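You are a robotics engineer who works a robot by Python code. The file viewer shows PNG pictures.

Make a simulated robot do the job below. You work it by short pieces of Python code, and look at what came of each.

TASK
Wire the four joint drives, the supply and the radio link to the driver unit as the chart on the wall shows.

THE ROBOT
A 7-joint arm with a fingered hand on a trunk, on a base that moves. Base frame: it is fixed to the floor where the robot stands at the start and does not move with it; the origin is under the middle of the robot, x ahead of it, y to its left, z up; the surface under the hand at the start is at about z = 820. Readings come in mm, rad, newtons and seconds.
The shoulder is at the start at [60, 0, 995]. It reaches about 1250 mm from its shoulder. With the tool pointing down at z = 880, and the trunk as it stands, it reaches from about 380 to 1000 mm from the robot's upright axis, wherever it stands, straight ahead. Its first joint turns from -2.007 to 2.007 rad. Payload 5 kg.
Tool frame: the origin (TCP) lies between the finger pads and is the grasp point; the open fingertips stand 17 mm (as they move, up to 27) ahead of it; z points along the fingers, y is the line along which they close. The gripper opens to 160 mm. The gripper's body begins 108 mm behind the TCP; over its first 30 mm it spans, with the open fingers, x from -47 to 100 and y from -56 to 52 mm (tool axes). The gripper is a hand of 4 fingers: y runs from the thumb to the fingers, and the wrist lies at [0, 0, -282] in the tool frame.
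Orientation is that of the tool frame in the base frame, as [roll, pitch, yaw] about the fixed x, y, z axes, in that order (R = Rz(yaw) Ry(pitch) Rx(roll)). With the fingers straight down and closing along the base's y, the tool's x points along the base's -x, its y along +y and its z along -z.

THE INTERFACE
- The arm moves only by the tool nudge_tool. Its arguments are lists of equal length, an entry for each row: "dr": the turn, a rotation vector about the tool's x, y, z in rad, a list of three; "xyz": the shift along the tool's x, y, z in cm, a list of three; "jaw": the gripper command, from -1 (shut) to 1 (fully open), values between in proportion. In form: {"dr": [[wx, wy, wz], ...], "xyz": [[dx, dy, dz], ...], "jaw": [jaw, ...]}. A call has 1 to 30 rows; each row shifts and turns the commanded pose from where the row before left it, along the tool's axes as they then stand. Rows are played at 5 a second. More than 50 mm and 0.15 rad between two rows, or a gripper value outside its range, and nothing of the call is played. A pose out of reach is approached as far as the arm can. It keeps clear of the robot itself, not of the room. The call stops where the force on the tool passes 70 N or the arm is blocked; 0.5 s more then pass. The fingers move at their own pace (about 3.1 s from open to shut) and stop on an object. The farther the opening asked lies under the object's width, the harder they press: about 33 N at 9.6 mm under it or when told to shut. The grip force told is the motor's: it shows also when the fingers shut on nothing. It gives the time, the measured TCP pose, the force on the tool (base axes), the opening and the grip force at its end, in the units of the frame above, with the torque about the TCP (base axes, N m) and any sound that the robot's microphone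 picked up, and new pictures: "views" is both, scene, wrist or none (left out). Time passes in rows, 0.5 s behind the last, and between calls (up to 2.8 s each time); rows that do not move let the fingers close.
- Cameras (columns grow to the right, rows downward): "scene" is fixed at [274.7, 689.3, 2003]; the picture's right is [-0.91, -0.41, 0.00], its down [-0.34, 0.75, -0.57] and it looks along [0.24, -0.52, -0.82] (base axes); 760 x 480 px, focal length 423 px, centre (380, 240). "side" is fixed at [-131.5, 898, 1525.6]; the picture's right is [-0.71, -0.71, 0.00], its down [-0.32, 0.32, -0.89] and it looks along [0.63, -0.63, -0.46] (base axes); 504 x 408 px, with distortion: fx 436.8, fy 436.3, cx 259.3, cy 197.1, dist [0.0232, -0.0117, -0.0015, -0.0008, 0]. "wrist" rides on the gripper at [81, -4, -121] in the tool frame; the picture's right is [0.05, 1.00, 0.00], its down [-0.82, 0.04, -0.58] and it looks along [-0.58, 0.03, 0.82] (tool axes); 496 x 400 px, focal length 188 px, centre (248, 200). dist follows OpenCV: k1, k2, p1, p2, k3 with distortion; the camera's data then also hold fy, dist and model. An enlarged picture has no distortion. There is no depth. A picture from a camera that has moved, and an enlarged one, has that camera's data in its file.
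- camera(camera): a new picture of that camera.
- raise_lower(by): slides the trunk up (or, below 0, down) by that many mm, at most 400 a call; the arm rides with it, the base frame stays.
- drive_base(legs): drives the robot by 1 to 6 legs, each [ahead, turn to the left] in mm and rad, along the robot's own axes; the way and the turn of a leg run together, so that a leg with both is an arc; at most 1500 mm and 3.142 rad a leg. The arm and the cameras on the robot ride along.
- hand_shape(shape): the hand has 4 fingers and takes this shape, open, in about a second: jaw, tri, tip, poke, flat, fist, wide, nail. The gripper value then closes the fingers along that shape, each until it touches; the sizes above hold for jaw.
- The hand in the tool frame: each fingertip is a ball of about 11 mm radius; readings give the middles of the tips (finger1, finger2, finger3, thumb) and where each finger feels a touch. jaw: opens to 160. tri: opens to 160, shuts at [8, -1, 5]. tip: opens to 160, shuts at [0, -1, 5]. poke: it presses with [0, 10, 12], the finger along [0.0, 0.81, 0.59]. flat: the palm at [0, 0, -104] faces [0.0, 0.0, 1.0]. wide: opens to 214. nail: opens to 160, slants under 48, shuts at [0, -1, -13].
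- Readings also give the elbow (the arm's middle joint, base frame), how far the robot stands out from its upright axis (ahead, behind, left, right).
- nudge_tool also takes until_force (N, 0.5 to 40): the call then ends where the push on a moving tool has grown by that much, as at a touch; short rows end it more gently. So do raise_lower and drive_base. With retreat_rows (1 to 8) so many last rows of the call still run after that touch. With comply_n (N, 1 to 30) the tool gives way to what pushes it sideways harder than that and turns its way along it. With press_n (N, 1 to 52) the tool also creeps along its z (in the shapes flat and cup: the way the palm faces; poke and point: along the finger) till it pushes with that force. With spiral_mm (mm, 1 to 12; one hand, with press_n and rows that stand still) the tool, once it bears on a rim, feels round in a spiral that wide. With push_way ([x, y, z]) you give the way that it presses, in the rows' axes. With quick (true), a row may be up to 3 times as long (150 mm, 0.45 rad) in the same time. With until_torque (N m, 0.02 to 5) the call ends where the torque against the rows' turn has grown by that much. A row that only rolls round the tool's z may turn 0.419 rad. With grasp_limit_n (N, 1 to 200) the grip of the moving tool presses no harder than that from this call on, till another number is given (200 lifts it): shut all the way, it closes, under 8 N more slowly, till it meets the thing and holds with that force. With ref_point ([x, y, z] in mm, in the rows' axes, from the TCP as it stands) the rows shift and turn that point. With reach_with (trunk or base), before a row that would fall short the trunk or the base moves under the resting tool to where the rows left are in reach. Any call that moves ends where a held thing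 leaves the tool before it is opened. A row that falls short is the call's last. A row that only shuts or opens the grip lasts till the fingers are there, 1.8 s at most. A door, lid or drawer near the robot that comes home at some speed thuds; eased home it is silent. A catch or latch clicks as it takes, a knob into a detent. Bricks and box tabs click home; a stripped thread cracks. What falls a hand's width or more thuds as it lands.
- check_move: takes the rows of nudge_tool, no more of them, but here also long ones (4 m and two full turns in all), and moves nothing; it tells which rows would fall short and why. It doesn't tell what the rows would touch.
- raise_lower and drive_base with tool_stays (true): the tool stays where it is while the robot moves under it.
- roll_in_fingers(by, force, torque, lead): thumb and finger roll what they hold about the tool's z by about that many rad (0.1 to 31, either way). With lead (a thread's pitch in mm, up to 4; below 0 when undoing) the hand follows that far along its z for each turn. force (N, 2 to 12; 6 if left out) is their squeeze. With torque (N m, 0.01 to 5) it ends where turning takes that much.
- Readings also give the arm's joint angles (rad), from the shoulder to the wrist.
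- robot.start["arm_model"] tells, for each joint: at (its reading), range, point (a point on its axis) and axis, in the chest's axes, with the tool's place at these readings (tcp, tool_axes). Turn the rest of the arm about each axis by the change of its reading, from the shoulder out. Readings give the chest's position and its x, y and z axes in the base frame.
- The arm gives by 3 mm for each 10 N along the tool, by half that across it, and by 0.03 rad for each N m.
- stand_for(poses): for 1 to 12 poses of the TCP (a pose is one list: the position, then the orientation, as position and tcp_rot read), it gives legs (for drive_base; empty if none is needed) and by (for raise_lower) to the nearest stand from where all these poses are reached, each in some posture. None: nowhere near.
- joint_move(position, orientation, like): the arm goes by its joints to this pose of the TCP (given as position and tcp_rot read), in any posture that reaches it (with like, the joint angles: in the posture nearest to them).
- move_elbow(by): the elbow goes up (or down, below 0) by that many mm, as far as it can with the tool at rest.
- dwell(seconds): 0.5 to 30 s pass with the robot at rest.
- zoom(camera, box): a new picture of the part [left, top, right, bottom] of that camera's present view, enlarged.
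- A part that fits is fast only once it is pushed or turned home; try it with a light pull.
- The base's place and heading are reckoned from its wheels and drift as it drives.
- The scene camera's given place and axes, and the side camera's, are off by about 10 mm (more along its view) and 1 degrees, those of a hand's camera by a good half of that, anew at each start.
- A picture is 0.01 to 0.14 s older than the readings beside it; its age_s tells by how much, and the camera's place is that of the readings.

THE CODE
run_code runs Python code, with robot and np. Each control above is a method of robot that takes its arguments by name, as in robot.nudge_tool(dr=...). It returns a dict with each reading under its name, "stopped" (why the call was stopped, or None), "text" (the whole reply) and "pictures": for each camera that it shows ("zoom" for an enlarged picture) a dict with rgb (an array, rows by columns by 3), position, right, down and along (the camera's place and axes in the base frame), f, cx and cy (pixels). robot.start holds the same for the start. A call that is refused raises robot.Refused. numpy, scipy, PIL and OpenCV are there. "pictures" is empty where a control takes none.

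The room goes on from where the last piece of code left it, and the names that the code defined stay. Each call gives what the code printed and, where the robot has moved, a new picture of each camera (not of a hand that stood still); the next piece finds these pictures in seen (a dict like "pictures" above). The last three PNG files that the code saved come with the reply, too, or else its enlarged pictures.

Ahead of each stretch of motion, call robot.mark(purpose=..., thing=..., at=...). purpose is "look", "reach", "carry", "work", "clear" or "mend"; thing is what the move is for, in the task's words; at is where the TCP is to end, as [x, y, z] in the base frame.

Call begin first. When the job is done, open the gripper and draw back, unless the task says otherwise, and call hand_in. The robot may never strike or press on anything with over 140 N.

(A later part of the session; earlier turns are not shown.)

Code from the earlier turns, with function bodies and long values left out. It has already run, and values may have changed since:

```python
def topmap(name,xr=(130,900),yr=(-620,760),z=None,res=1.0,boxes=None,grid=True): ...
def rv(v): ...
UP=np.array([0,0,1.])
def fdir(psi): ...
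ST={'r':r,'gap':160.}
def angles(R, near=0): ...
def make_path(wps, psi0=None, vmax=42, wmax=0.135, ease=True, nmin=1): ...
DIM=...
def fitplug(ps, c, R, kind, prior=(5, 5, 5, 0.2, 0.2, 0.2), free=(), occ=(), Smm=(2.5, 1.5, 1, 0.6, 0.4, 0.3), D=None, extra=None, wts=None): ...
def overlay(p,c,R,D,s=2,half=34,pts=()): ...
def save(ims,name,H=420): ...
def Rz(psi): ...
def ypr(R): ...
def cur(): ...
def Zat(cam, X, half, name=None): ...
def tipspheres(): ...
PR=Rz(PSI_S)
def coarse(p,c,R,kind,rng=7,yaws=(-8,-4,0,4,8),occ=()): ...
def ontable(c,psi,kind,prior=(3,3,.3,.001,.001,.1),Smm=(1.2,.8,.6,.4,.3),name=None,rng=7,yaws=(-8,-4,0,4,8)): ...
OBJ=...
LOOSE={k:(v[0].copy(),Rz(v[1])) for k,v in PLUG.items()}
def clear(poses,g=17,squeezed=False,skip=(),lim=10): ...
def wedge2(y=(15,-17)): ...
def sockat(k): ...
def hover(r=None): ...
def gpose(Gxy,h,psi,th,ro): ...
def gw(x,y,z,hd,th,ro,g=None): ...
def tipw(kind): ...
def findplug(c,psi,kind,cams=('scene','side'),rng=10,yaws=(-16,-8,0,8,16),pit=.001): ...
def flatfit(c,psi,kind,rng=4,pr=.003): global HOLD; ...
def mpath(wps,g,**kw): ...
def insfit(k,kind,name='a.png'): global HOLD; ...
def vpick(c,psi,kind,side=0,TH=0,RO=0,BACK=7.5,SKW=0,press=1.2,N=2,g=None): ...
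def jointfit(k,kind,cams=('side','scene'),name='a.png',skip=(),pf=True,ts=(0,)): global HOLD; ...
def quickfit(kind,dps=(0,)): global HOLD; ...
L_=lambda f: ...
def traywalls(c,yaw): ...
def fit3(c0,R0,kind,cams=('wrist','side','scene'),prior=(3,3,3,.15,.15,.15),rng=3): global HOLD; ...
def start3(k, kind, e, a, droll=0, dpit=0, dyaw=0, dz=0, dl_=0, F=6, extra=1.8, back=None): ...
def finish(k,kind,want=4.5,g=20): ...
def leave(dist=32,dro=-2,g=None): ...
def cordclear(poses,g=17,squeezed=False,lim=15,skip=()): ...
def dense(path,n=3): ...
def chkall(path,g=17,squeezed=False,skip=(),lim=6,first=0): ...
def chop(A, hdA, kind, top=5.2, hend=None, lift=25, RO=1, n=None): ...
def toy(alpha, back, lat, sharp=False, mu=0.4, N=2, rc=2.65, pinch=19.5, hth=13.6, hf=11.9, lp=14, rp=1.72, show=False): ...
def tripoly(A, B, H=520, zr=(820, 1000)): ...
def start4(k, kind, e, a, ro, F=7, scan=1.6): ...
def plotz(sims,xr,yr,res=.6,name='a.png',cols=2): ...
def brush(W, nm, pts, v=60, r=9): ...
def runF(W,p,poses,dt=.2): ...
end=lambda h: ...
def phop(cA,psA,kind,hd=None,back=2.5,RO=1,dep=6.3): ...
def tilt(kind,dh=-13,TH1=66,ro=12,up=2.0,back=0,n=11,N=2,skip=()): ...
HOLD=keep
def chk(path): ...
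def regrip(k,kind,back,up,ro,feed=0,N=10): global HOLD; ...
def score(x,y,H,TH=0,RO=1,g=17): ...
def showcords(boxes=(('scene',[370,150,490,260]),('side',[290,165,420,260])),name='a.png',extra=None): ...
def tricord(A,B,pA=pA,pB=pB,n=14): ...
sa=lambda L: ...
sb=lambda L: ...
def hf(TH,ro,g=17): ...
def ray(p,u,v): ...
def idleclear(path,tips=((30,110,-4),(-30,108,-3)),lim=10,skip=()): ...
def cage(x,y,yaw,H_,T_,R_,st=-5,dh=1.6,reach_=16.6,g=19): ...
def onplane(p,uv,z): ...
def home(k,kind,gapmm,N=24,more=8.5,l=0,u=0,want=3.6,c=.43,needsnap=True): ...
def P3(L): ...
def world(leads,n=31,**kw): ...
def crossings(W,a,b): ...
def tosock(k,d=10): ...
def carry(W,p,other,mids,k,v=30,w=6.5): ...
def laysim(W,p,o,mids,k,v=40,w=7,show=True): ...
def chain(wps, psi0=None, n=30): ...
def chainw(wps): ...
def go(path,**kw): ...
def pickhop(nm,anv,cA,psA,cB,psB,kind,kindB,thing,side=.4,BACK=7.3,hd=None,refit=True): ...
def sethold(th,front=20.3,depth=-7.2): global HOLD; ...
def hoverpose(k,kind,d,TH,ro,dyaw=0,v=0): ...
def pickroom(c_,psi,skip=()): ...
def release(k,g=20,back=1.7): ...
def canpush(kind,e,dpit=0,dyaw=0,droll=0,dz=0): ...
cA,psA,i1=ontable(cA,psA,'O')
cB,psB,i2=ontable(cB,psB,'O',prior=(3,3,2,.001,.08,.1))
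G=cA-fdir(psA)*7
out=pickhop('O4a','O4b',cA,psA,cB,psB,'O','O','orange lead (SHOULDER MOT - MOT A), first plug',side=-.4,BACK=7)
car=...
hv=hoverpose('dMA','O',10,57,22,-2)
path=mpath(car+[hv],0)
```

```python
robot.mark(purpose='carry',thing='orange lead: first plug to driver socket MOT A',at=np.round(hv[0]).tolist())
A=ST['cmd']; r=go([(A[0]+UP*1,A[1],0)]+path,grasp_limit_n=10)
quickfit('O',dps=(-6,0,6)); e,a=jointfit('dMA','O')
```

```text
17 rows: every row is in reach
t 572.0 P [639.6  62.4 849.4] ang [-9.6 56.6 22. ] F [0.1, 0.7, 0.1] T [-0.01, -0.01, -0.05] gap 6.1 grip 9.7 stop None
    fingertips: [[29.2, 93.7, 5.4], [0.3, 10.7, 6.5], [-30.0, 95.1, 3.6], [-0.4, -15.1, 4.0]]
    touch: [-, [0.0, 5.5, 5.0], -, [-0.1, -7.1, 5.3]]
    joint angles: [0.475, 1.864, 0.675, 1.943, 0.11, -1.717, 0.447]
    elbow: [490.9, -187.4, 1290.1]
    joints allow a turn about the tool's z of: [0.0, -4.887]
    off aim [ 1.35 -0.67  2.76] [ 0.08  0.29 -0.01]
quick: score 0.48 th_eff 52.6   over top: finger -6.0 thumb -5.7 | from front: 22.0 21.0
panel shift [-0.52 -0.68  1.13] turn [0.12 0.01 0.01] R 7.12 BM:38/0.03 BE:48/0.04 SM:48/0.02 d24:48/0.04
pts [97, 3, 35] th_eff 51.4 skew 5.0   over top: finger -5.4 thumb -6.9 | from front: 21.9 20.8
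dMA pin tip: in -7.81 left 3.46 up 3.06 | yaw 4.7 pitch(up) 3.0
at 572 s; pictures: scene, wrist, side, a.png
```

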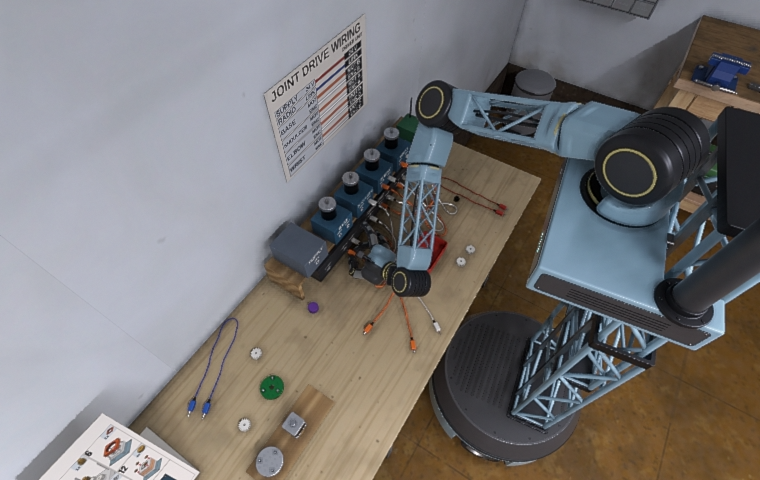

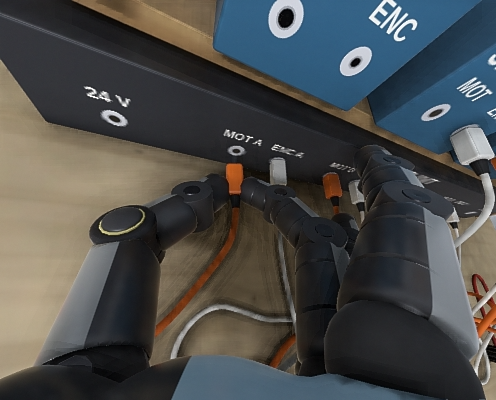

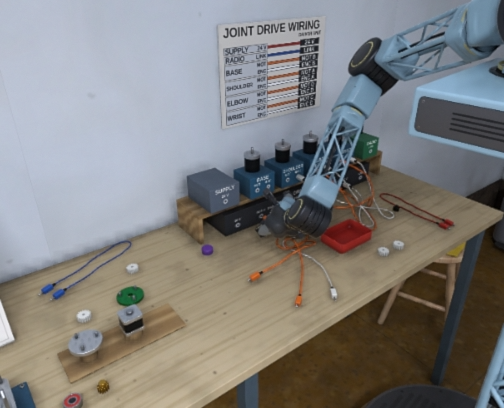

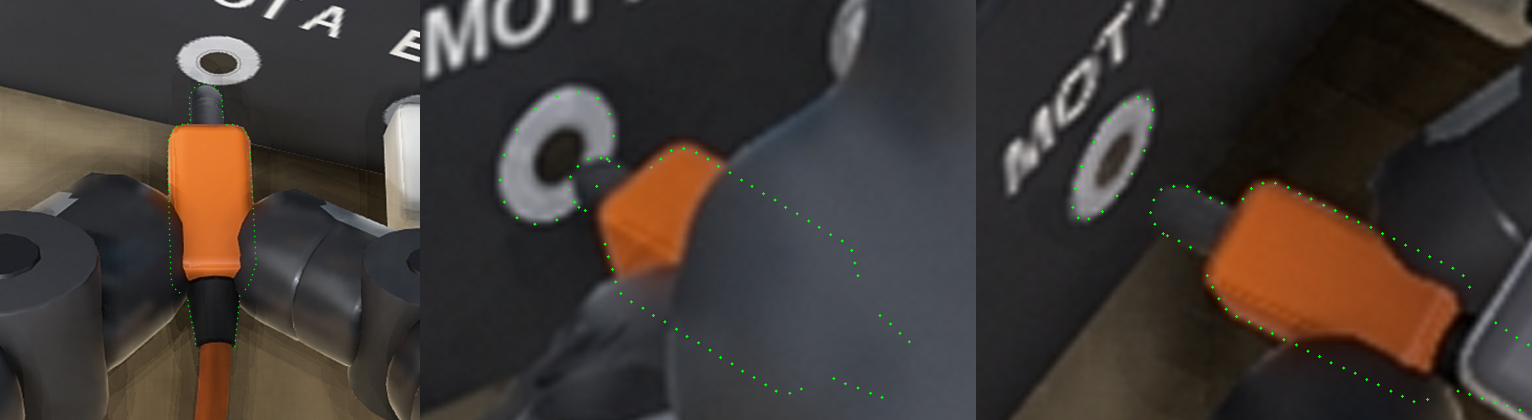

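```python
def simins(kind,e,dpit=0,dyaw=0,droll=0,lim=8,skip=()):
    P_,R_=cur(); tip=tipw(kind); Q=rv(PR@np.radians([-droll,-dpit,dyaw]))
    ps=[(tip+Q@(P_-tip)+PR@[d,-e[1],-e[2]],Q@R_) for d in (3,-e[0]+DIM[kind]['lp'])]
    print(np.round(angles(ps[-1][1]),1),'squeezed',clear(ps,g=10,squeezed=True,skip=skip,lim=lim),'open',clear(ps[-1:],g=20,skip=skip,lim=lim),canpush(kind,e,dpit,dyaw,droll))
for dp,dy in ((0,0),(-2,-3.5),(-1,-2.5)): simins('O',e,dp,dy)
```

```text
[-9.7 56.7 22. ] squeezed {'table/tDIP': 6.8, 'table/tnail': 4.3, 'table/ttip': 5.4, 'dEAboot/ftip': 6.3, 'dMB/f3': 7.4, 'dMBboot/f3': 2.3, 'dEA/fDIP': 7.8, 'dEA/ftip': 2.1, 'dEA/fmid': 7.1, 'dEAboot/fDIP': 4.3, 'dEAboot/fmid': 7.5, 'driver/f1': 4.9, 'driver/tnail': 5.6, 'module/f1': 2.8} open {'table/tDIP': 5.0, 'table/tnail': 2.4, 'table/ttip': 3.6, 'dEA/ftip': -0.8, 'dEAboot/fDIP': 5.2, 'dEAboot/ftip': 3.9, 'driver/tnail': 5.5} True
[-12.4  54.5  22.1] squeezed {'table/tnail': 5.1, 'table/ttip': 6.5, 'dEA/ftip': 4.8, 'dEAboot/fDIP': 7.6, 'driver/f1': 7.3, 'driver/tnail': 5.1, 'module/f1': 4.6} open {'table/tDIP': 6.8, 'table/tnail': 3.2, 'table/ttip': 4.6, 'dEA/ftip': 1.9, 'dEAboot/fDIP': 7.8, 'dEAboot/ftip': 6.5, 'driver/tnail': 4.7} True
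[-11.8  55.6  22. ] squeezed {'table/tDIP': 7.8, 'table/tnail': 4.7, 'table/ttip': 6.0, 'dMBboot/f3': 6.4, 'dEA/ftip': 3.9, 'dEAboot/fDIP': 6.3, 'driver/f1': 6.8, 'driver/tnail': 5.2, 'module/f1': 4.5} open {'table/tDIP': 5.9, 'table/tnail': 2.8, 'table/ttip': 4.1, 'dEA/ftip': 1.0, 'dEAboot/fDIP': 6.7, 'dEAboot/ftip': 5.5, 'driver/tnail': 4.8} True
at 572 s; pictures: scene, wrist, side
```

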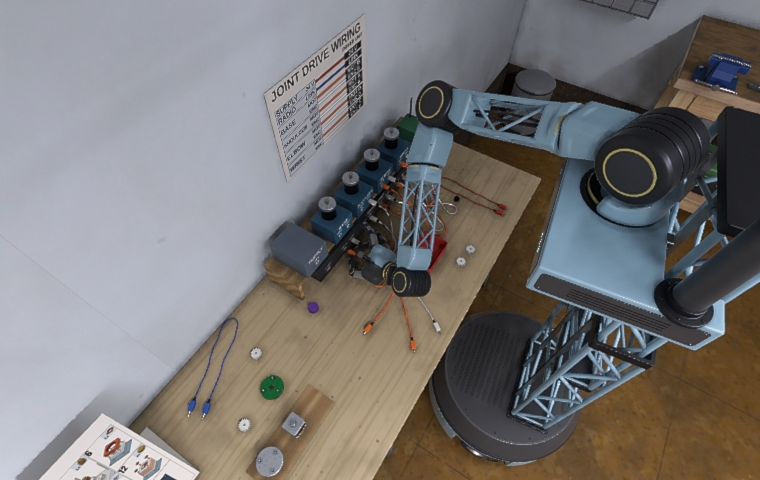

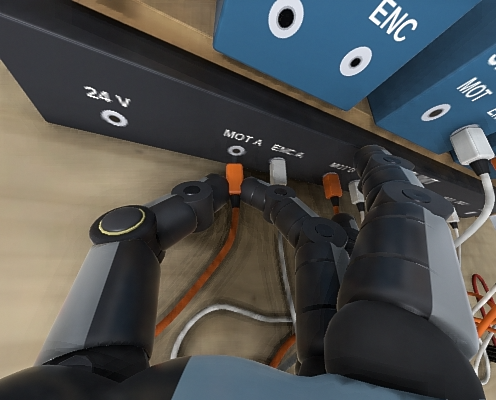

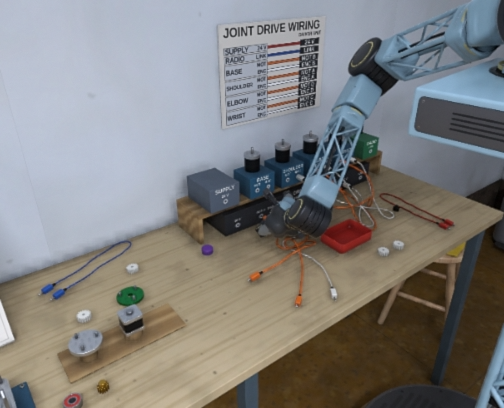

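```python
robot.mark(purpose='work',thing='orange plug into driver socket MOT A: start the pin',at=sockat('dMA'))
r=start3('dMA','O',e,a,dpit=-2,dyaw=-3.5)
g_=insfit('dMA','O'); print(g_)
```

```text
t 574.0 P [651.9  60.4 847. ] ang [-12.4  54.6  21.9] F [-5.0, 1.0, -0.2] T [0.01, -0.01, -0.03] gap 6.4 grip 9.9 stop None
    fingertips: [[29.2, 93.7, 5.4], [0.3, 10.7, 6.5], [-30.0, 95.1, 3.6], [0.5, -15.3, 2.0]]
    touch: [-, [-0.1, 5.6, 4.9], -, [0.3, -7.2, 4.2]]
    joint angles: [0.485, 1.873, 0.73, 1.916, 0.175, -1.71, 0.421]
    elbow: [486.8, -194.8, 1284.2]
    joints allow a turn about the tool's z of: [0.0, -4.887]
    F panel [-5.1  0.3 -0.2]
panel shift [-0.99  0.06 -0.66] turn [-0.    0.05 -0.02] R 7.12 BM:48/0.03 BE:48/0.05 SM:48/0.02 d24:48/0.03
dMA body to face 6.44 mm | yaw 0.2 pitch(up) 0.3 tool c [ 4.53 -0.61 11.29]
   over top: finger -5.5 thumb -7.3 | from front: 21.1 20.2
6.44115666584798
at 574 s; pictures: scene, wrist, side, a.png
```

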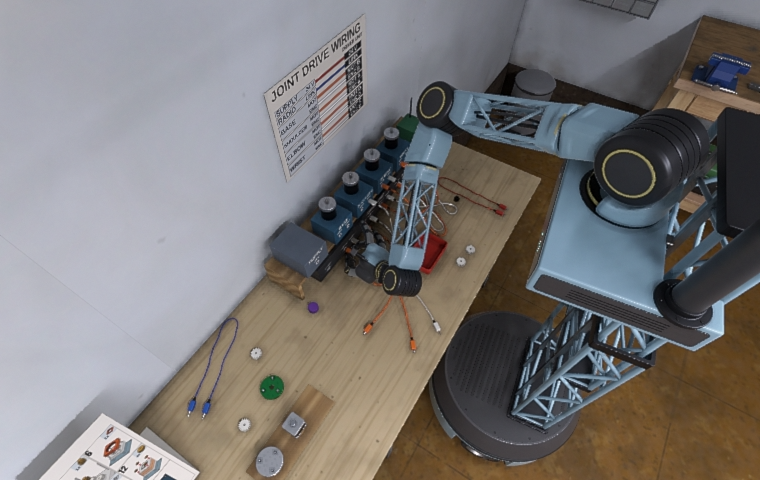

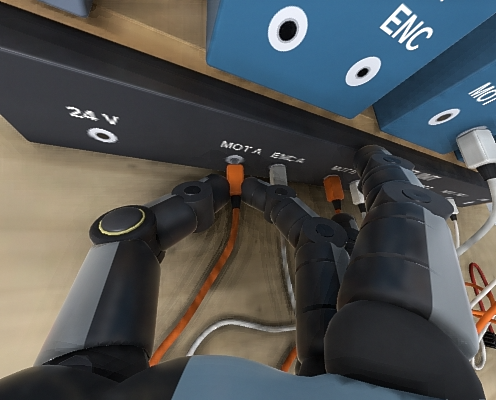

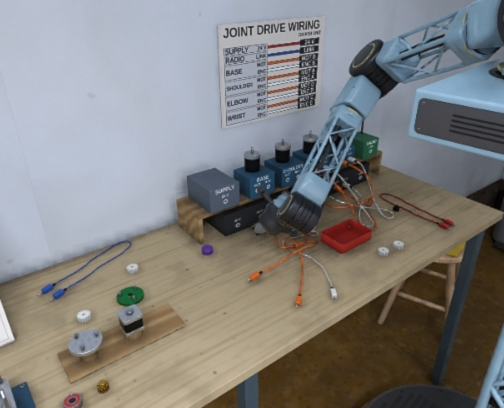

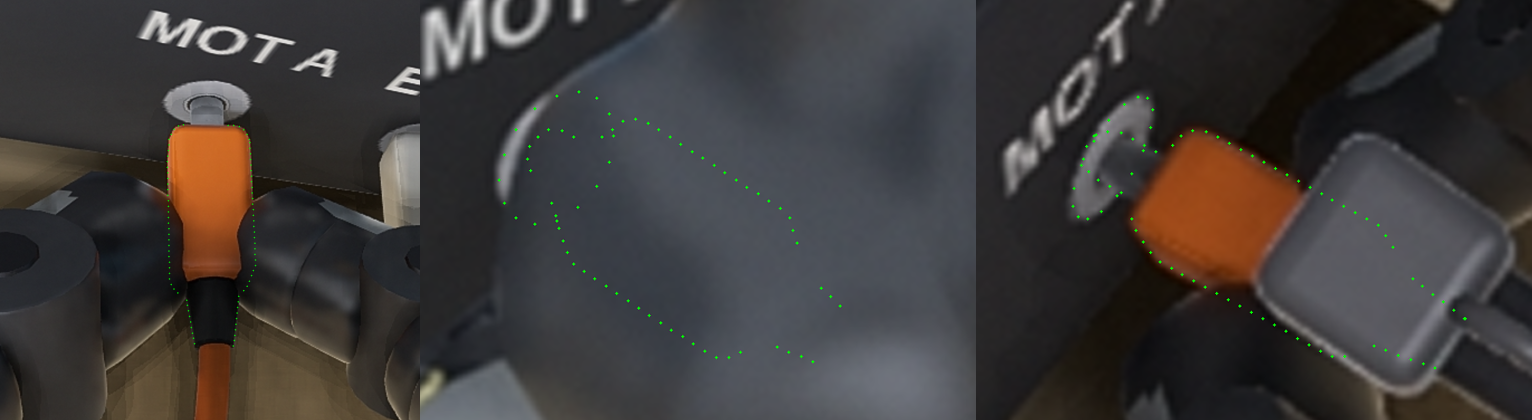

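```python
ST['unroll']=0; ST['gopen']=19
ok=home('dMA','O',g_,N=23,more=6.5,c=.49); print(ok)
```

```text
t 575.8 P [659.8  59.4 846.8] ang [-12.4  54.5  22. ] F [-16.2, -0.3, -1.6] T [-0.02, 0.0, -0.07] gap 7.1 grip 22.9 stop None
    fingertips: [[29.8, 94.5, 5.1], [-0.5, 10.6, 4.9], [-29.9, 94.9, 5.5], [-0.2, -14.3, 1.9]]
    touch: [-, [0.1, 7.4, 4.9], -, [-0.1, -6.2, 2.8]]
    joint angles: [0.483, 1.868, 0.735, 1.901, 0.182, -1.691, 0.415]
    elbow: [487.5, -192.2, 1286.7]
    joints allow a turn about the tool's z of: [0.0, -4.887]
    heard: snap
    F panel [-16.   -2.5  -1.6]
panel shift [-0.92 -1.84  0.35] turn [0.06 0.07 0.02] R 7.12 BM:48/0.03 BE:48/0.03 SM:48/0.02 d24:48/0.03
dMA body to face 0.08 mm | yaw 0.5 pitch(up) 0.3 tool c [ 4.36 -0.01  9.56]
   over top: finger -6.4 thumb -8.3 | from front: 19.6 18.6
t 577.1 back 9.6 pull [ 0.4  1.2 -0.9] []
panel shift [ 0.54 -0.56  0.86] turn [ 0.07 -0.11  0.06] R 7.12 BM:48/0.03 BE:48/0.04 SM:48/0.02 d24:48/0.03
dMA body to face 0.10 mm | yaw 1.7 pitch(up) 0.4 tool c [ 4.89 -0.5  10.51]
t 578.4 back 1.3 pull [ 3.9 -0.7  0.8] []
panel shift [ 0.52 -0.57  0.89] turn [ 0.07 -0.1   0.06] R 7.12 BM:48/0.03 BE:48/0.04 SM:48/0.02 d24:48/0.03
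dMA body to face 0.09 mm | yaw 1.3 pitch(up) 0.8 tool c [ 4.97 -0.35 10.75]
held 3.9 N; let go 18.9 ['EE', 'EM', 'SE', 'WE', 'WM', 'dEA', 'dEB', 'dEC', 'dED', 'dMA', 'dMB', 'dMC', 'dMD']
True
at 580 s; pictures: scene, wrist, side, a.png, b.png
```

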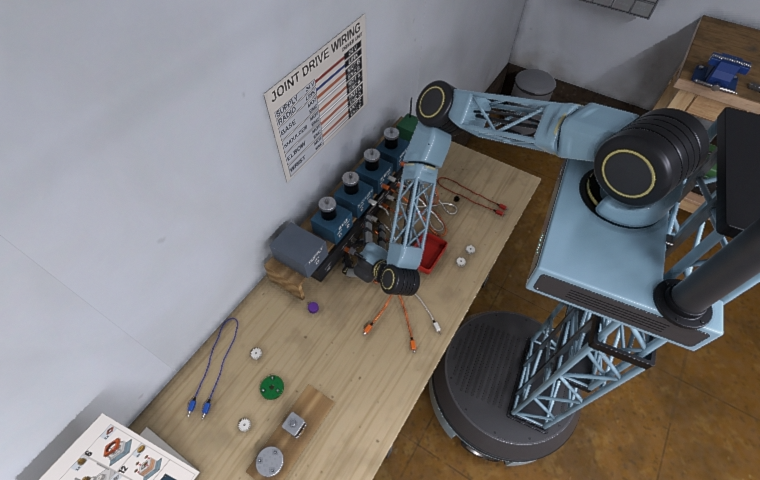

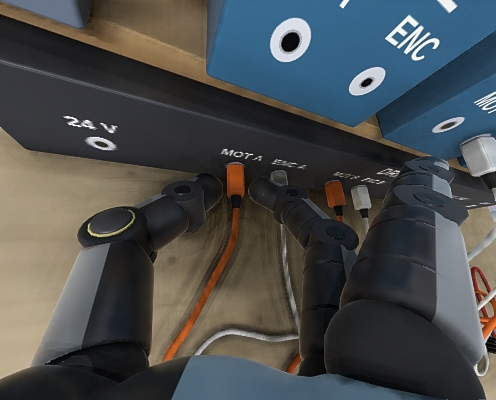

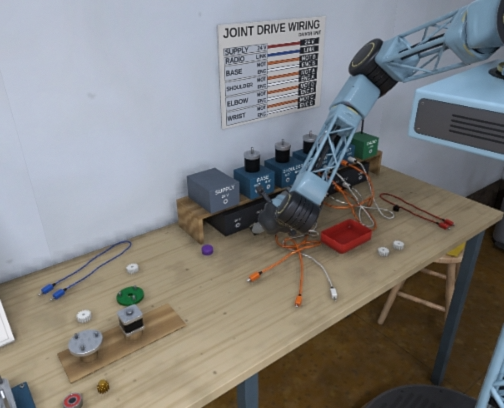

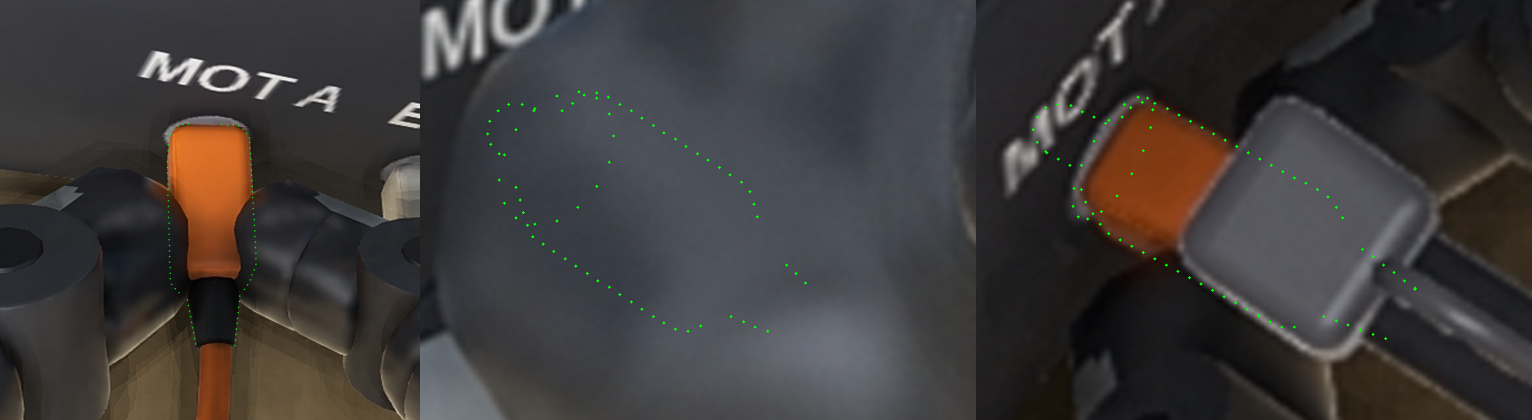

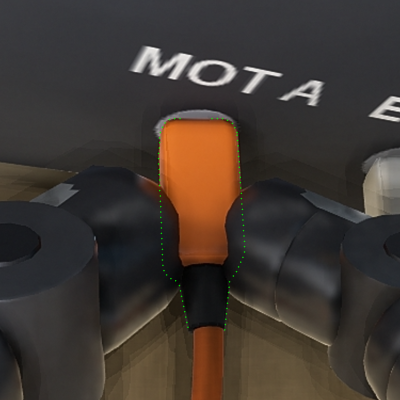

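```python
im=topmap('a.png',(250,720),(-120,420),res=.5)
```

```text
at 580 s; pictures: a.png
```

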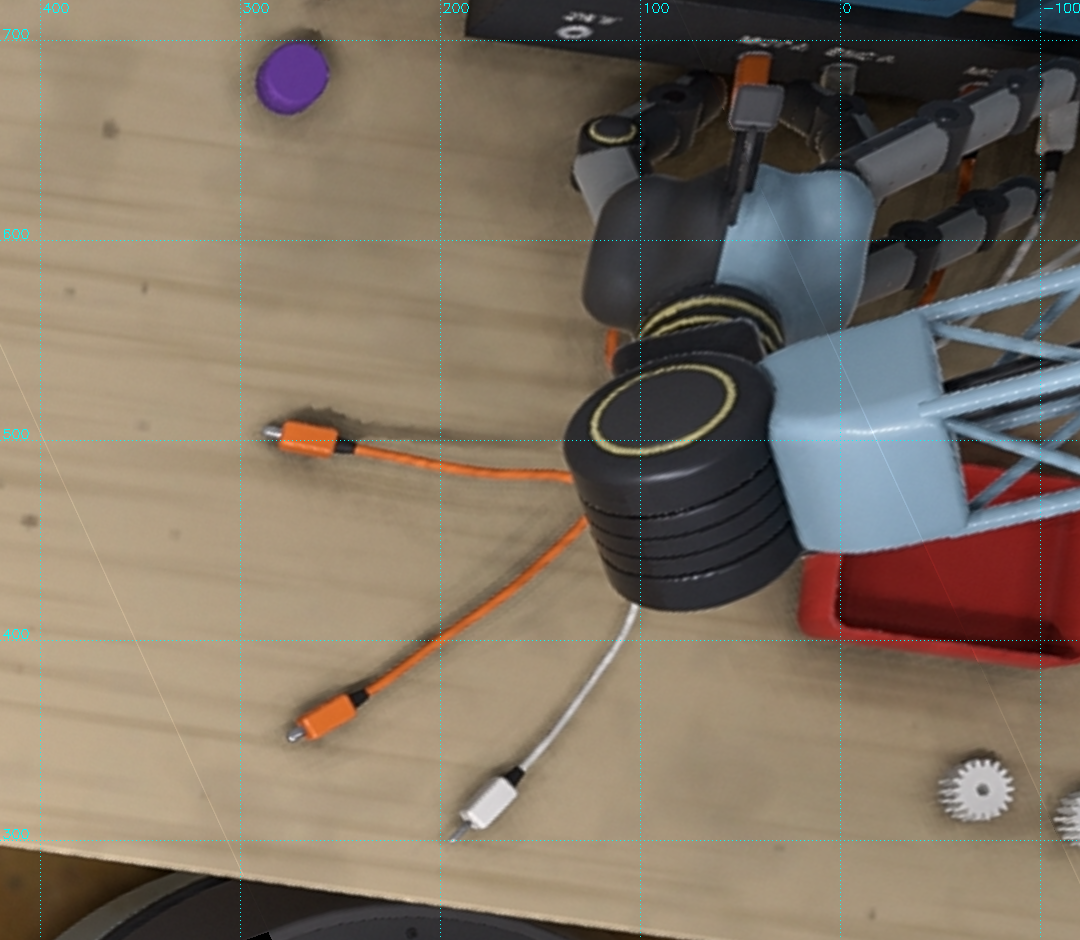

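```python
cA,psA,ia=findplug((500,266),82,'O',pit=.06); cB,psB,ib=findplug((361,256),122,'O'); cW,psW,iw=findplug((318,177),136,'W')
save(ia+ib+iw,'a.png',260)
LOOSE['O4b']=(cA,Rz(psA)); LOOSE['O3b']=(cB,Rz(psB)); LOOSE['W4b']=(cW,Rz(psW))
G0=cA-fdir(psA)*7
appr=[leave(30,0),gw(600,80,905,-5,46,18,18),gw(550,170,940,35,22,8,17),gw(505,245,900,75,3,1.5,16.5),gw(G0[0],G0[1],862,psA,0,1,16.4)]
path=make_path(appr); chkall(path); print(chk(path))
GB=cB-fdir(psB)*2.5
print(chainw(appr+[gw(*G0[:2],833,psA,0,1),gw(*GB[:2],840,psB,0,1),gw(*GB[:2],840,psB-6,33,7),gw(*GB[:2],840,psB-12,66,11),gw(GB[0],GB[1],890,psB-14,62,12),gw(430,220,960,70,56,14),gw(540,80,1000,20,54,22),gw(600,-25,970,-6,53,28),gw(622,-41,941,-8,53,28)]))
```

```text
found [498.9 269.  829.5] [75.5 14.2 -3.1]
found [361.5 258.6 826.2] [120.4  -0.    0. ]
found [318.5 178.1 826.4] [136.  -0.   0.]
17 rows {'dMA/ftip': -0.7, 'dMA/ttip': 0.6, 'dMAboot/ftip': 3.8, 'dMAboot/ttip': 4.1} {'W3loop/f3': -6.8, 'W3loop/tDIP': 1.3, 'W3loop/tmid': 7.1, 'W3loop/ttip': 8.6}
every row is in reach
every row is in reach
at 580 s; pictures: scene, wrist, side, a.png
```

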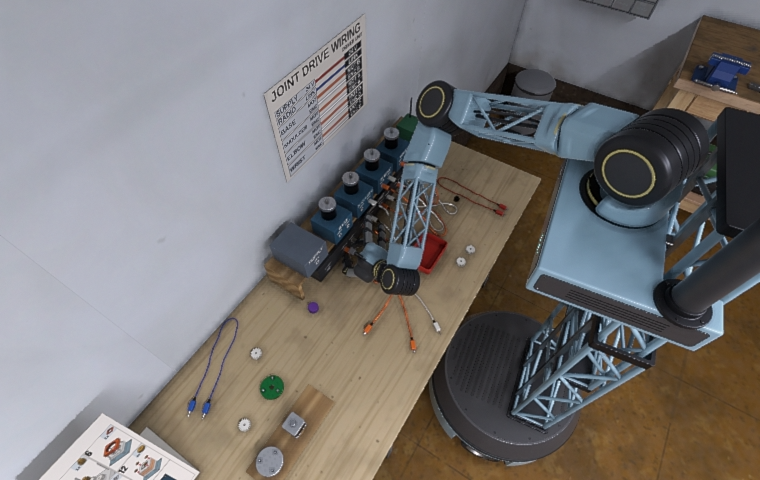

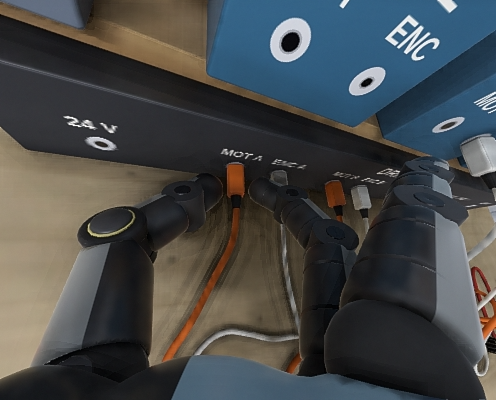

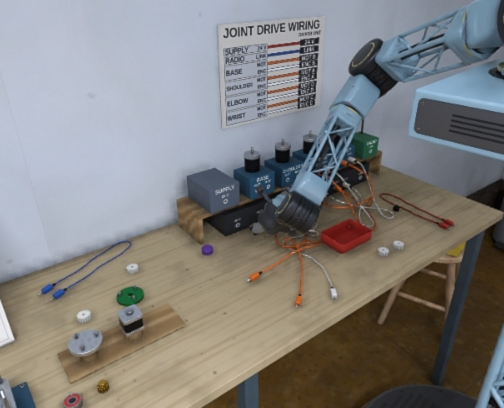

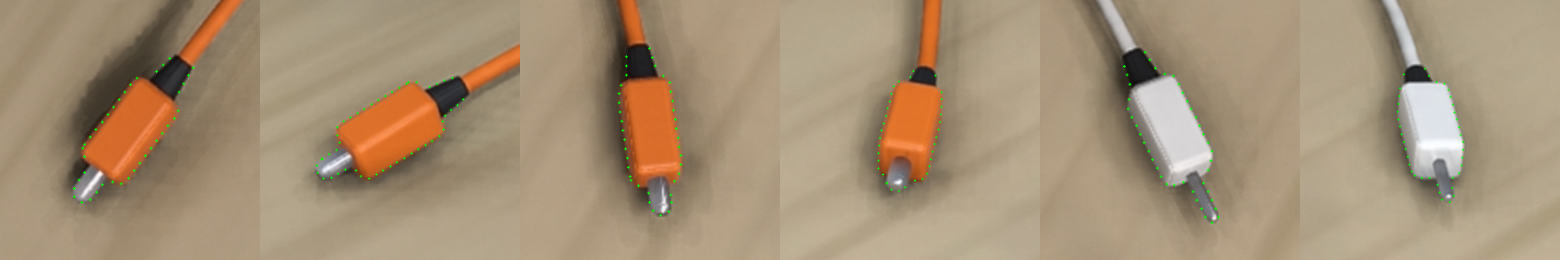

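```python
robot.mark(purpose='reach',thing='orange lead (SHOULDER MOT - MOT A), second plug',at=[497,262,838])
r=go(path)
cA,psA,i1=ontable(cA,psA,'O',prior=(3,3,2,.02,.2,.1))
P_,R_=cur(); 
c3,R3,ims=fit3(cA,Rz(psA)@rv(np.array([0,np.radians(12),0])),'O',rng=0)
save([i1]+ims,'a.png',380)
```

```text
17 rows: every row is in reach
t 584.2 P [495.3 263.2 867.1] ang [75.6  0.2  0.8] F [0.5, 0.3, -0.3] T [0.02, 0.04, -0.02] gap 16.6 grip 0.0 stop None
    fingertips: [[29.8, 125.1, -14.9], [-0.1, 18.7, 5.5], [-29.8, 124.6, -15.1], [-0.1, -21.3, 3.9]]
    joint angles: [0.098, 1.415, 0.682, 1.991, 1.281, -0.709, -0.93]
    elbow: [558.1, -21.5, 1508.4]
    joints allow a turn about the tool's z of: [3.665, -5.585]
    off aim [ 0.96 -0.2  -0.  ] [ 0.28 -0.03 -0.01]
on table [501.   267.01 829.69] [74.8 14.7 -0. ]
plug [500.7 266.4 827.5] [74.6 15.3  3.8] th_eff 15.6 skew -0.6   over top: finger 25.9 thumb 25.2 | from front: 26.4 27.3
at 584 s; pictures: scene, wrist, side, a.png
```

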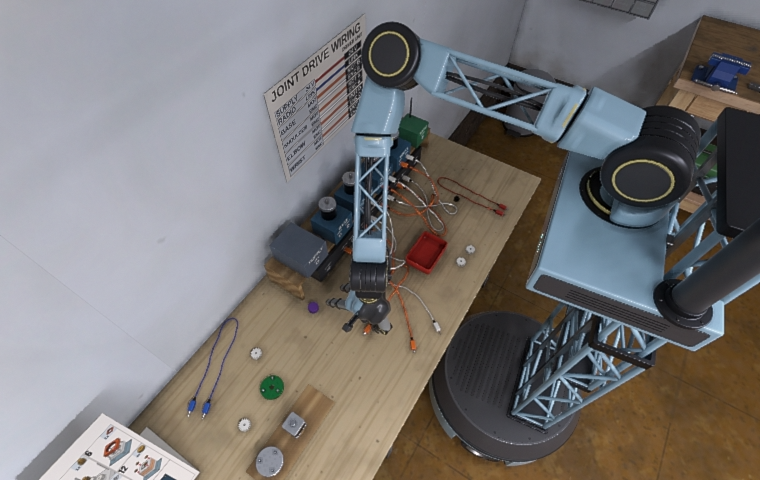

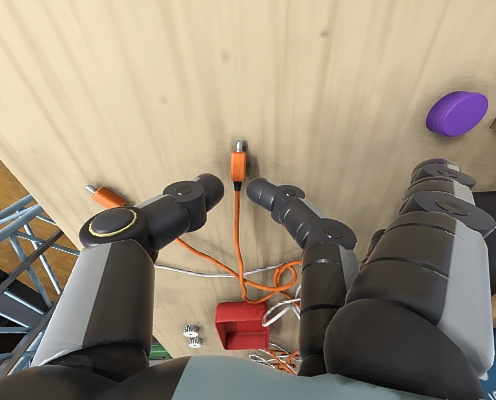

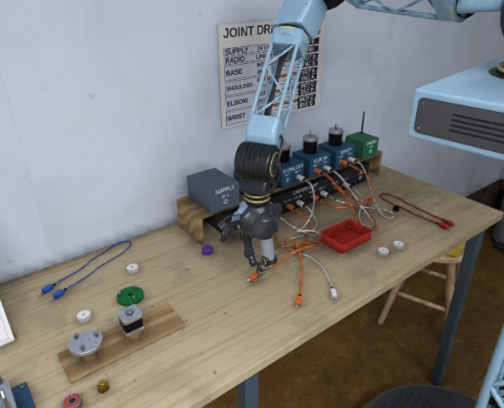

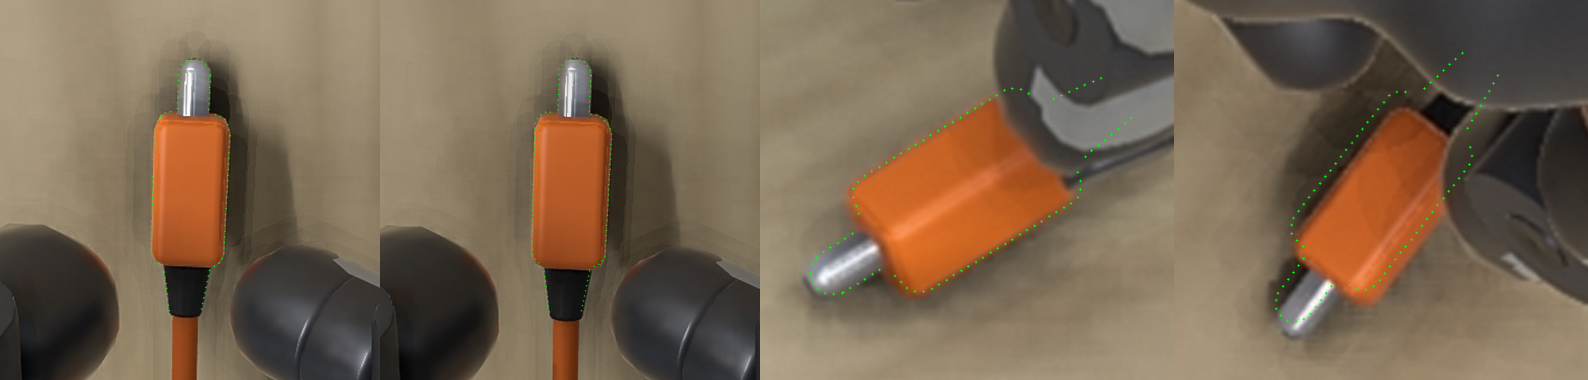

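```python
cB2,psB2,i2=ontable(cB,psB,'O'); save([i2],'a.png',450)
GB=cB-fdir(psB)*2.5; G0=cA-fdir(psA)*6.3
print(chainw([gw(*G0[:2],833,psA,0,1),gw(430,260,850,98,0,1),gw(*GB[:2],840,psB,0,1),gw(*GB[:2],840,psB-6,33,7),gw(*GB[:2],840,psB-12,66,11),gw(GB[0],GB[1],890,psB-14,62,12),gw(430,220,960,70,56,14),gw(540,80,1000,20,54,22),gw(600,-25,970,-6,53,28),gw(622,-41,941,-8,53,28),gw(650,-45,941,-8,53,28)]))
print(clear([gpose(GB,20,psB-12*f_,66*f_,1+10*f_**.8) for f_ in np.linspace(0,1,7)],g=10,skip=('O3b','O4b'),lim=20))
```

```text
on table [363.43 257.22 826.91] [120.   0.   0.]
every row is in reach
{'table/tnail': 2.5, 'table/ftip': 9.1, 'table/ttip': 4.5, 'table/tmid': 9.9, 'table/tDIP': 4.7, 'table/f3': 13.5, 'W4b/tMCP': -3.3, 'table/fDIP': 17.1, 'W4b/tprox': 3.9, 'W4b/tmid': 5.7, 'table/tprox': 16.6, 'table/plate': 17.8, 'table/tMCP': 9.5}
at 584 s; pictures: scene, wrist, side, a.png
```

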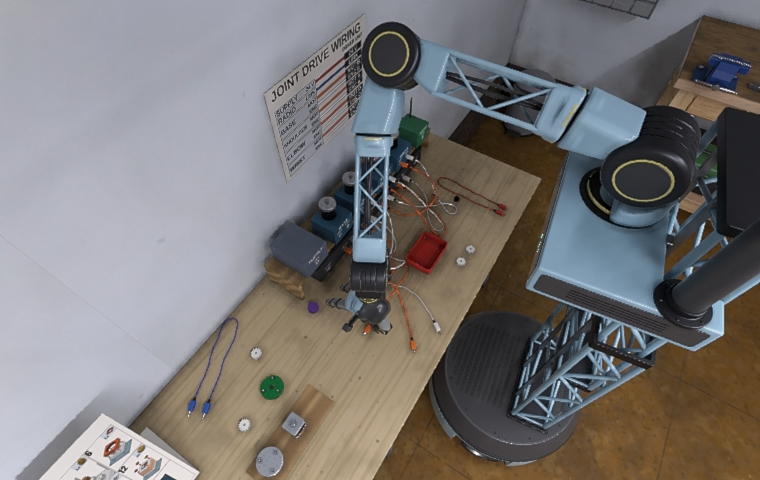

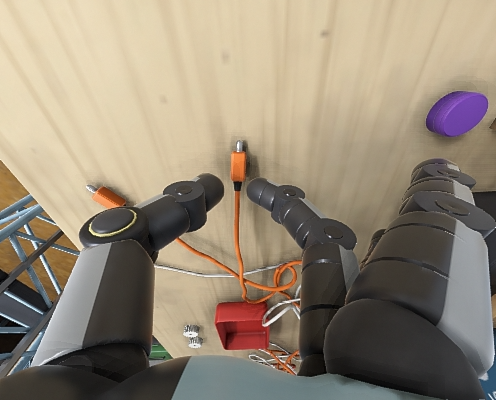

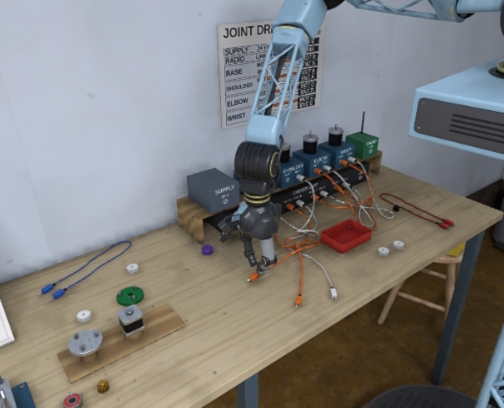

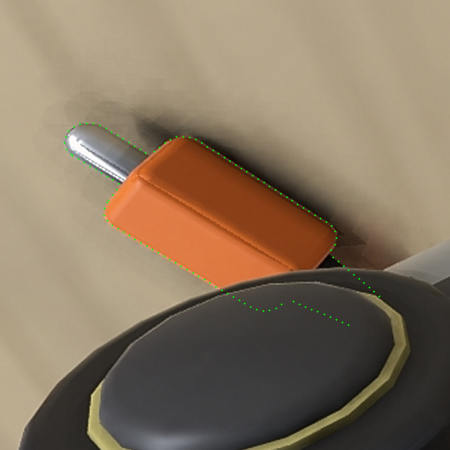

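```python
cB=cB2; psB=psB2; LOOSE['O3b']=(cB,Rz(psB)); LOOSE['W4b']=(cW+np.array([2,-1.4,0]),Rz(psW))
GB=cB-fdir(psB)*2.5
for h0,dh in ((100,-12),(95,-12),(105,-12),(125,-8),(130,-8),(130,-12),(135,-12),(135,-8)):
  for TH1,ro in ((66,11),(63,9)):
    d=clear([gpose(GB,19.5+1.2*min(1,2*f_),h0+dh*f_,TH1*f_,1+(ro-1)*f_**.8) for f_ in np.linspace(0,1,9)],g=10,skip=('O3b','O4b'),lim=9)
    print(h0,dh,TH1,ro,{k:v for k,v in d.items() if 'W4' in k or 'f3' in k or 'tray' in k},chainw([gw(*GB[:2],840,h0,0,1),gw(*GB[:2],840,h0+dh/2,TH1/2,7),gw(*GB[:2],840,h0+dh,TH1,ro)])[:30])
```

```text
100 -12 66 11 {'W4b/tMCP': 4.8} every row is in reach
100 -12 63 9 {'W4b/tMCP': 8.9} every row is in reach
95 -12 66 11 {} every row is in reach
95 -12 63 9 {} every row is in reach
105 -12 66 11 {'W4b/tMCP': -0.1, 'W4b/tprox': 7.8} every row is in reach
105 -12 63 9 {'W4b/tMCP': 4.7} every row is in reach
125 -8 66 11 {'W4b/tMCP': -1.6, 'W4b/tprox': 5.1, 'W4b/tmid': 7.1} every row is in reach
125 -8 63 9 {'W4b/tMCP': 3.2} every row is in reach
130 -8 66 11 {'W4b/tMCP': 0.8, 'W4b/tprox': 6.1, 'W4b/tmid': 8.1} every row is in reach
130 -8 63 9 {'W4b/tMCP': 4.8} every row is in reach
130 -12 66 11 {'W4b/tMCP': -1.4, 'W4b/tprox': 5.3, 'W4b/tmid': 7.3} every row is in reach
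130 -12 63 9 {'W4b/tMCP': 3.3} every row is in reach
135 -12 66 11 {'W4b/tprox': 6.5, 'W4b/tMCP': 1.6, 'W4b/tmid': 8.5} every row is in reach
135 -12 63 9 {'W4b/tMCP': 5.4} every row is in reach
135 -8 66 11 {'W4b/tprox': 9.0, 'W4b/tMCP': 5.6} every row is in reach
135 -8 63 9 {'W4b/tMCP': 8.6} every row is in reach
at 584 s; pictures: scene, wrist, side
```

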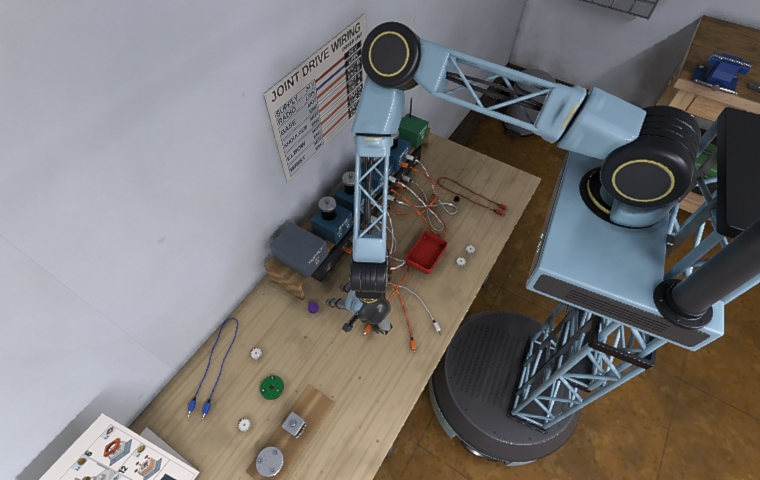

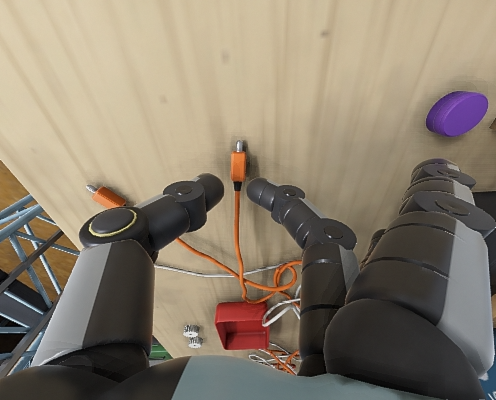

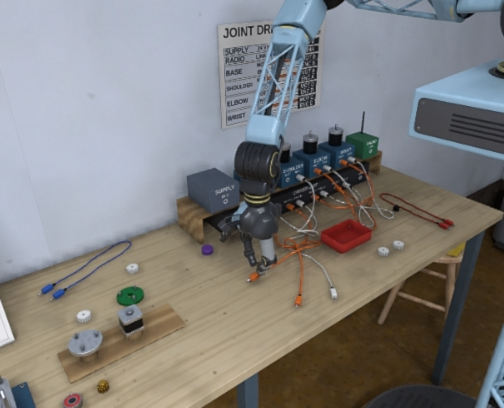

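```python
LOOSE.pop('O4b',None)
robot.mark(purpose='reach',thing='orange lead (SHOULDER MOT - MOT A), second plug',at=[499,261,838])
c_=np.array([cA[0],cA[1],826.7])
_ff=flatfit
def flatfit(c,psi,kind,rng=4,pr=.003):
    if ST.get('pitched'):
        global HOLD
        zc,pt=ST['pitched']; c=np.array([c[0],c[1],zc]); P_,R_=cur(); p=Zat('wrist',c,36); occ=tipspheres()
        c0,R0_=coarse(p,c,Rz(psi)@rv(np.array([0,np.radians(pt),0])),kind,rng=rng,occ=occ,yaws=(-6,-3,0,3,6))
        cc,RR,_=fitplug([p],c0,R0_,kind,prior=(3,3,.7,.05,.08,.1),occ=occ,Smm=(1,.7,.5,.35,.3))
        HOLD=(R_.T@(cc-P_),R_.T@RR); print('plug',cc.round(1),ypr(RR).round(1),'tool c',HOLD[0].round(2),'h by touch',hover()); wedge2()
        return cc,RR,overlay(p,cc,RR,DIM[kind])
    return _ff(c,psi,kind,rng=rng,pr=pr)
ST['pitched']=(829.3,15)
cc,RR,i1=vpick(c_,psA,'O',side=.4,RO=1,BACK=6.3,g=16.4,N=2.2)
ST['pitched']=None
u=HOLD[1][:,2]; f=HOLD[1][:,0]; F=np.array([0,15,6.1])-HOLD[0]; T=np.array([0,-17,4.0])-HOLD[0]
print(F@u-6.5,T@u-6.5,13-F@f,13-T@f)
ims=[i1]
if max(F@u,T@u)-6.5<2 and 16.5<13-F@f<23 and 7<ST['r']['finger_gap']<11:
    robot.mark(purpose='carry',thing='orange lead (SHOULDER MOT - MOT A), second plug: firm up the grip',at=[364,255,845])
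    c2,R2,i2=phop(cB,psB,'O',hd=101); ims.append(i2)
save([i for i in ims if i is not None],'a.png',420)
```

```text
9 rows: every row is in reach
t 586.4 P [496.7 260.8 839.2] ang [74.7  0.2  0.7] F [-0.9, 0.2, 2.2] T [0.04, 0.13, 0.02] gap 11.3 grip 2.1 stop None
    mean force: [-1.09, -0.03, 3.09]
    fingertips: [[30.2, 115.9, -8.2], [-0.1, 13.9, 6.3], [-29.8, 115.6, -7.7], [-0.1, -19.0, 3.7]]
    touch: [-, [0.1, 5.3, 5.7], -, [-1.2, -16.2, 12.8]]
    joint angles: [0.086, 1.461, 0.658, 1.948, 1.255, -0.696, -0.909]
    elbow: [558.4, -18.3, 1485.0]
    joints allow a turn about the tool's z of: [3.142, -5.585]
    off aim [-0.18  1.21  0.67] [ 0.28  0.26 -0.21]
   tip heights f1 27.8 f2 11.9 f3 27.0 thumb 14.1
plug [498.6 268.5 829.3] [75.3 15.3  0.5] tool c [ 6.03 -1.3   8.97] h by touch [-0.5, 9.0]
   over top: finger -5.1 thumb -3.6 | from front: 19.8 19.9
-5.068759336942215 -3.59958017669072 19.833012393395826 19.895575646116235
at 586 s; pictures: scene, wrist, side, a.png
```

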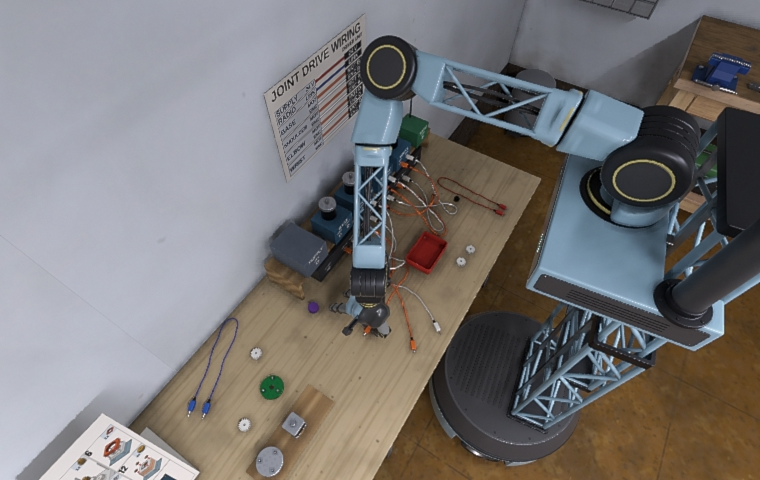

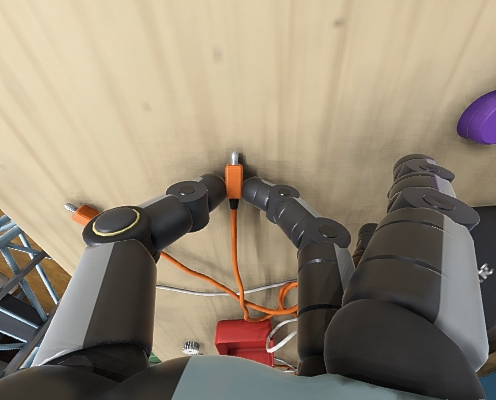

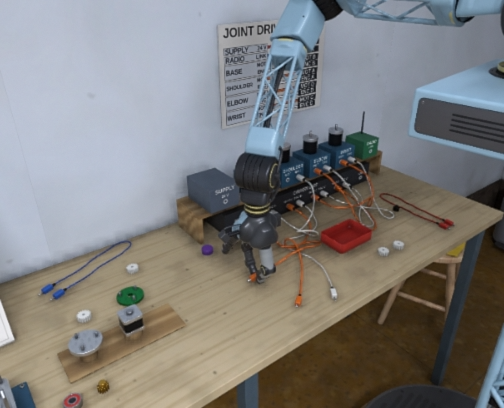

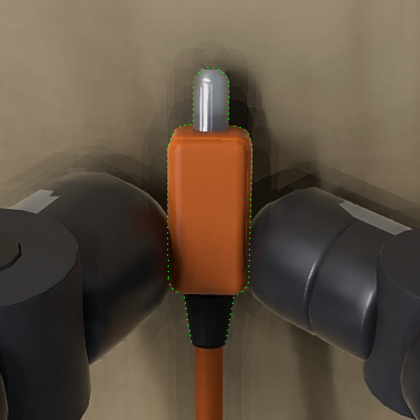

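```python
robot.mark(purpose='carry',thing='orange lead (SHOULDER MOT - MOT A), second plug: firm up the grip',at=[364,255,845])
c2,R2,i2=phop(cB,psB,'O',hd=101); save([i2],'a.png',450)
```

```text
{'O3b/ftip': -0.4, 'O3b/ttip': 0.0} {}
13 rows: every row is in reach
t 589.1 P [364.6 254.7 843.9] ang [100.7   0.2   0.8] F [0.1, 0.0, -0.3] T [0.02, 0.0, 0.02] gap 10.9 grip 1.9 stop None
    fingertips: [[30.1, 114.7, -6.4], [-0.1, 13.9, 6.3], [-29.5, 114.4, -6.8], [-0.1, -19.0, 3.7]]
    touch: [-, [-1.1, 5.5, 6.0], -, [0.1, -7.4, 3.8]]
    joint angles: [0.009, 1.485, 0.614, 2.185, 0.946, -0.78, -0.923]
    elbow: [558.6, 20.3, 1472.4]
    joints allow a turn about the tool's z of: [1.92, -5.236]
    off aim [0.47 1.12 0.12] [ 0.25  0.37 -0.29]
   tip heights f1 31.8 f2 17.7 f3 31.8 thumb 19.9
plug [363.1 262.2 837. ] [101.5   6.3   2.1] tool c [ 6.96 -0.98  7.07] h by touch [0.2, -0.5]
   over top: finger -5.6 thumb -5.0 | from front: 20.3 20.0
at 589 s; pictures: scene, wrist, side, a.png
```

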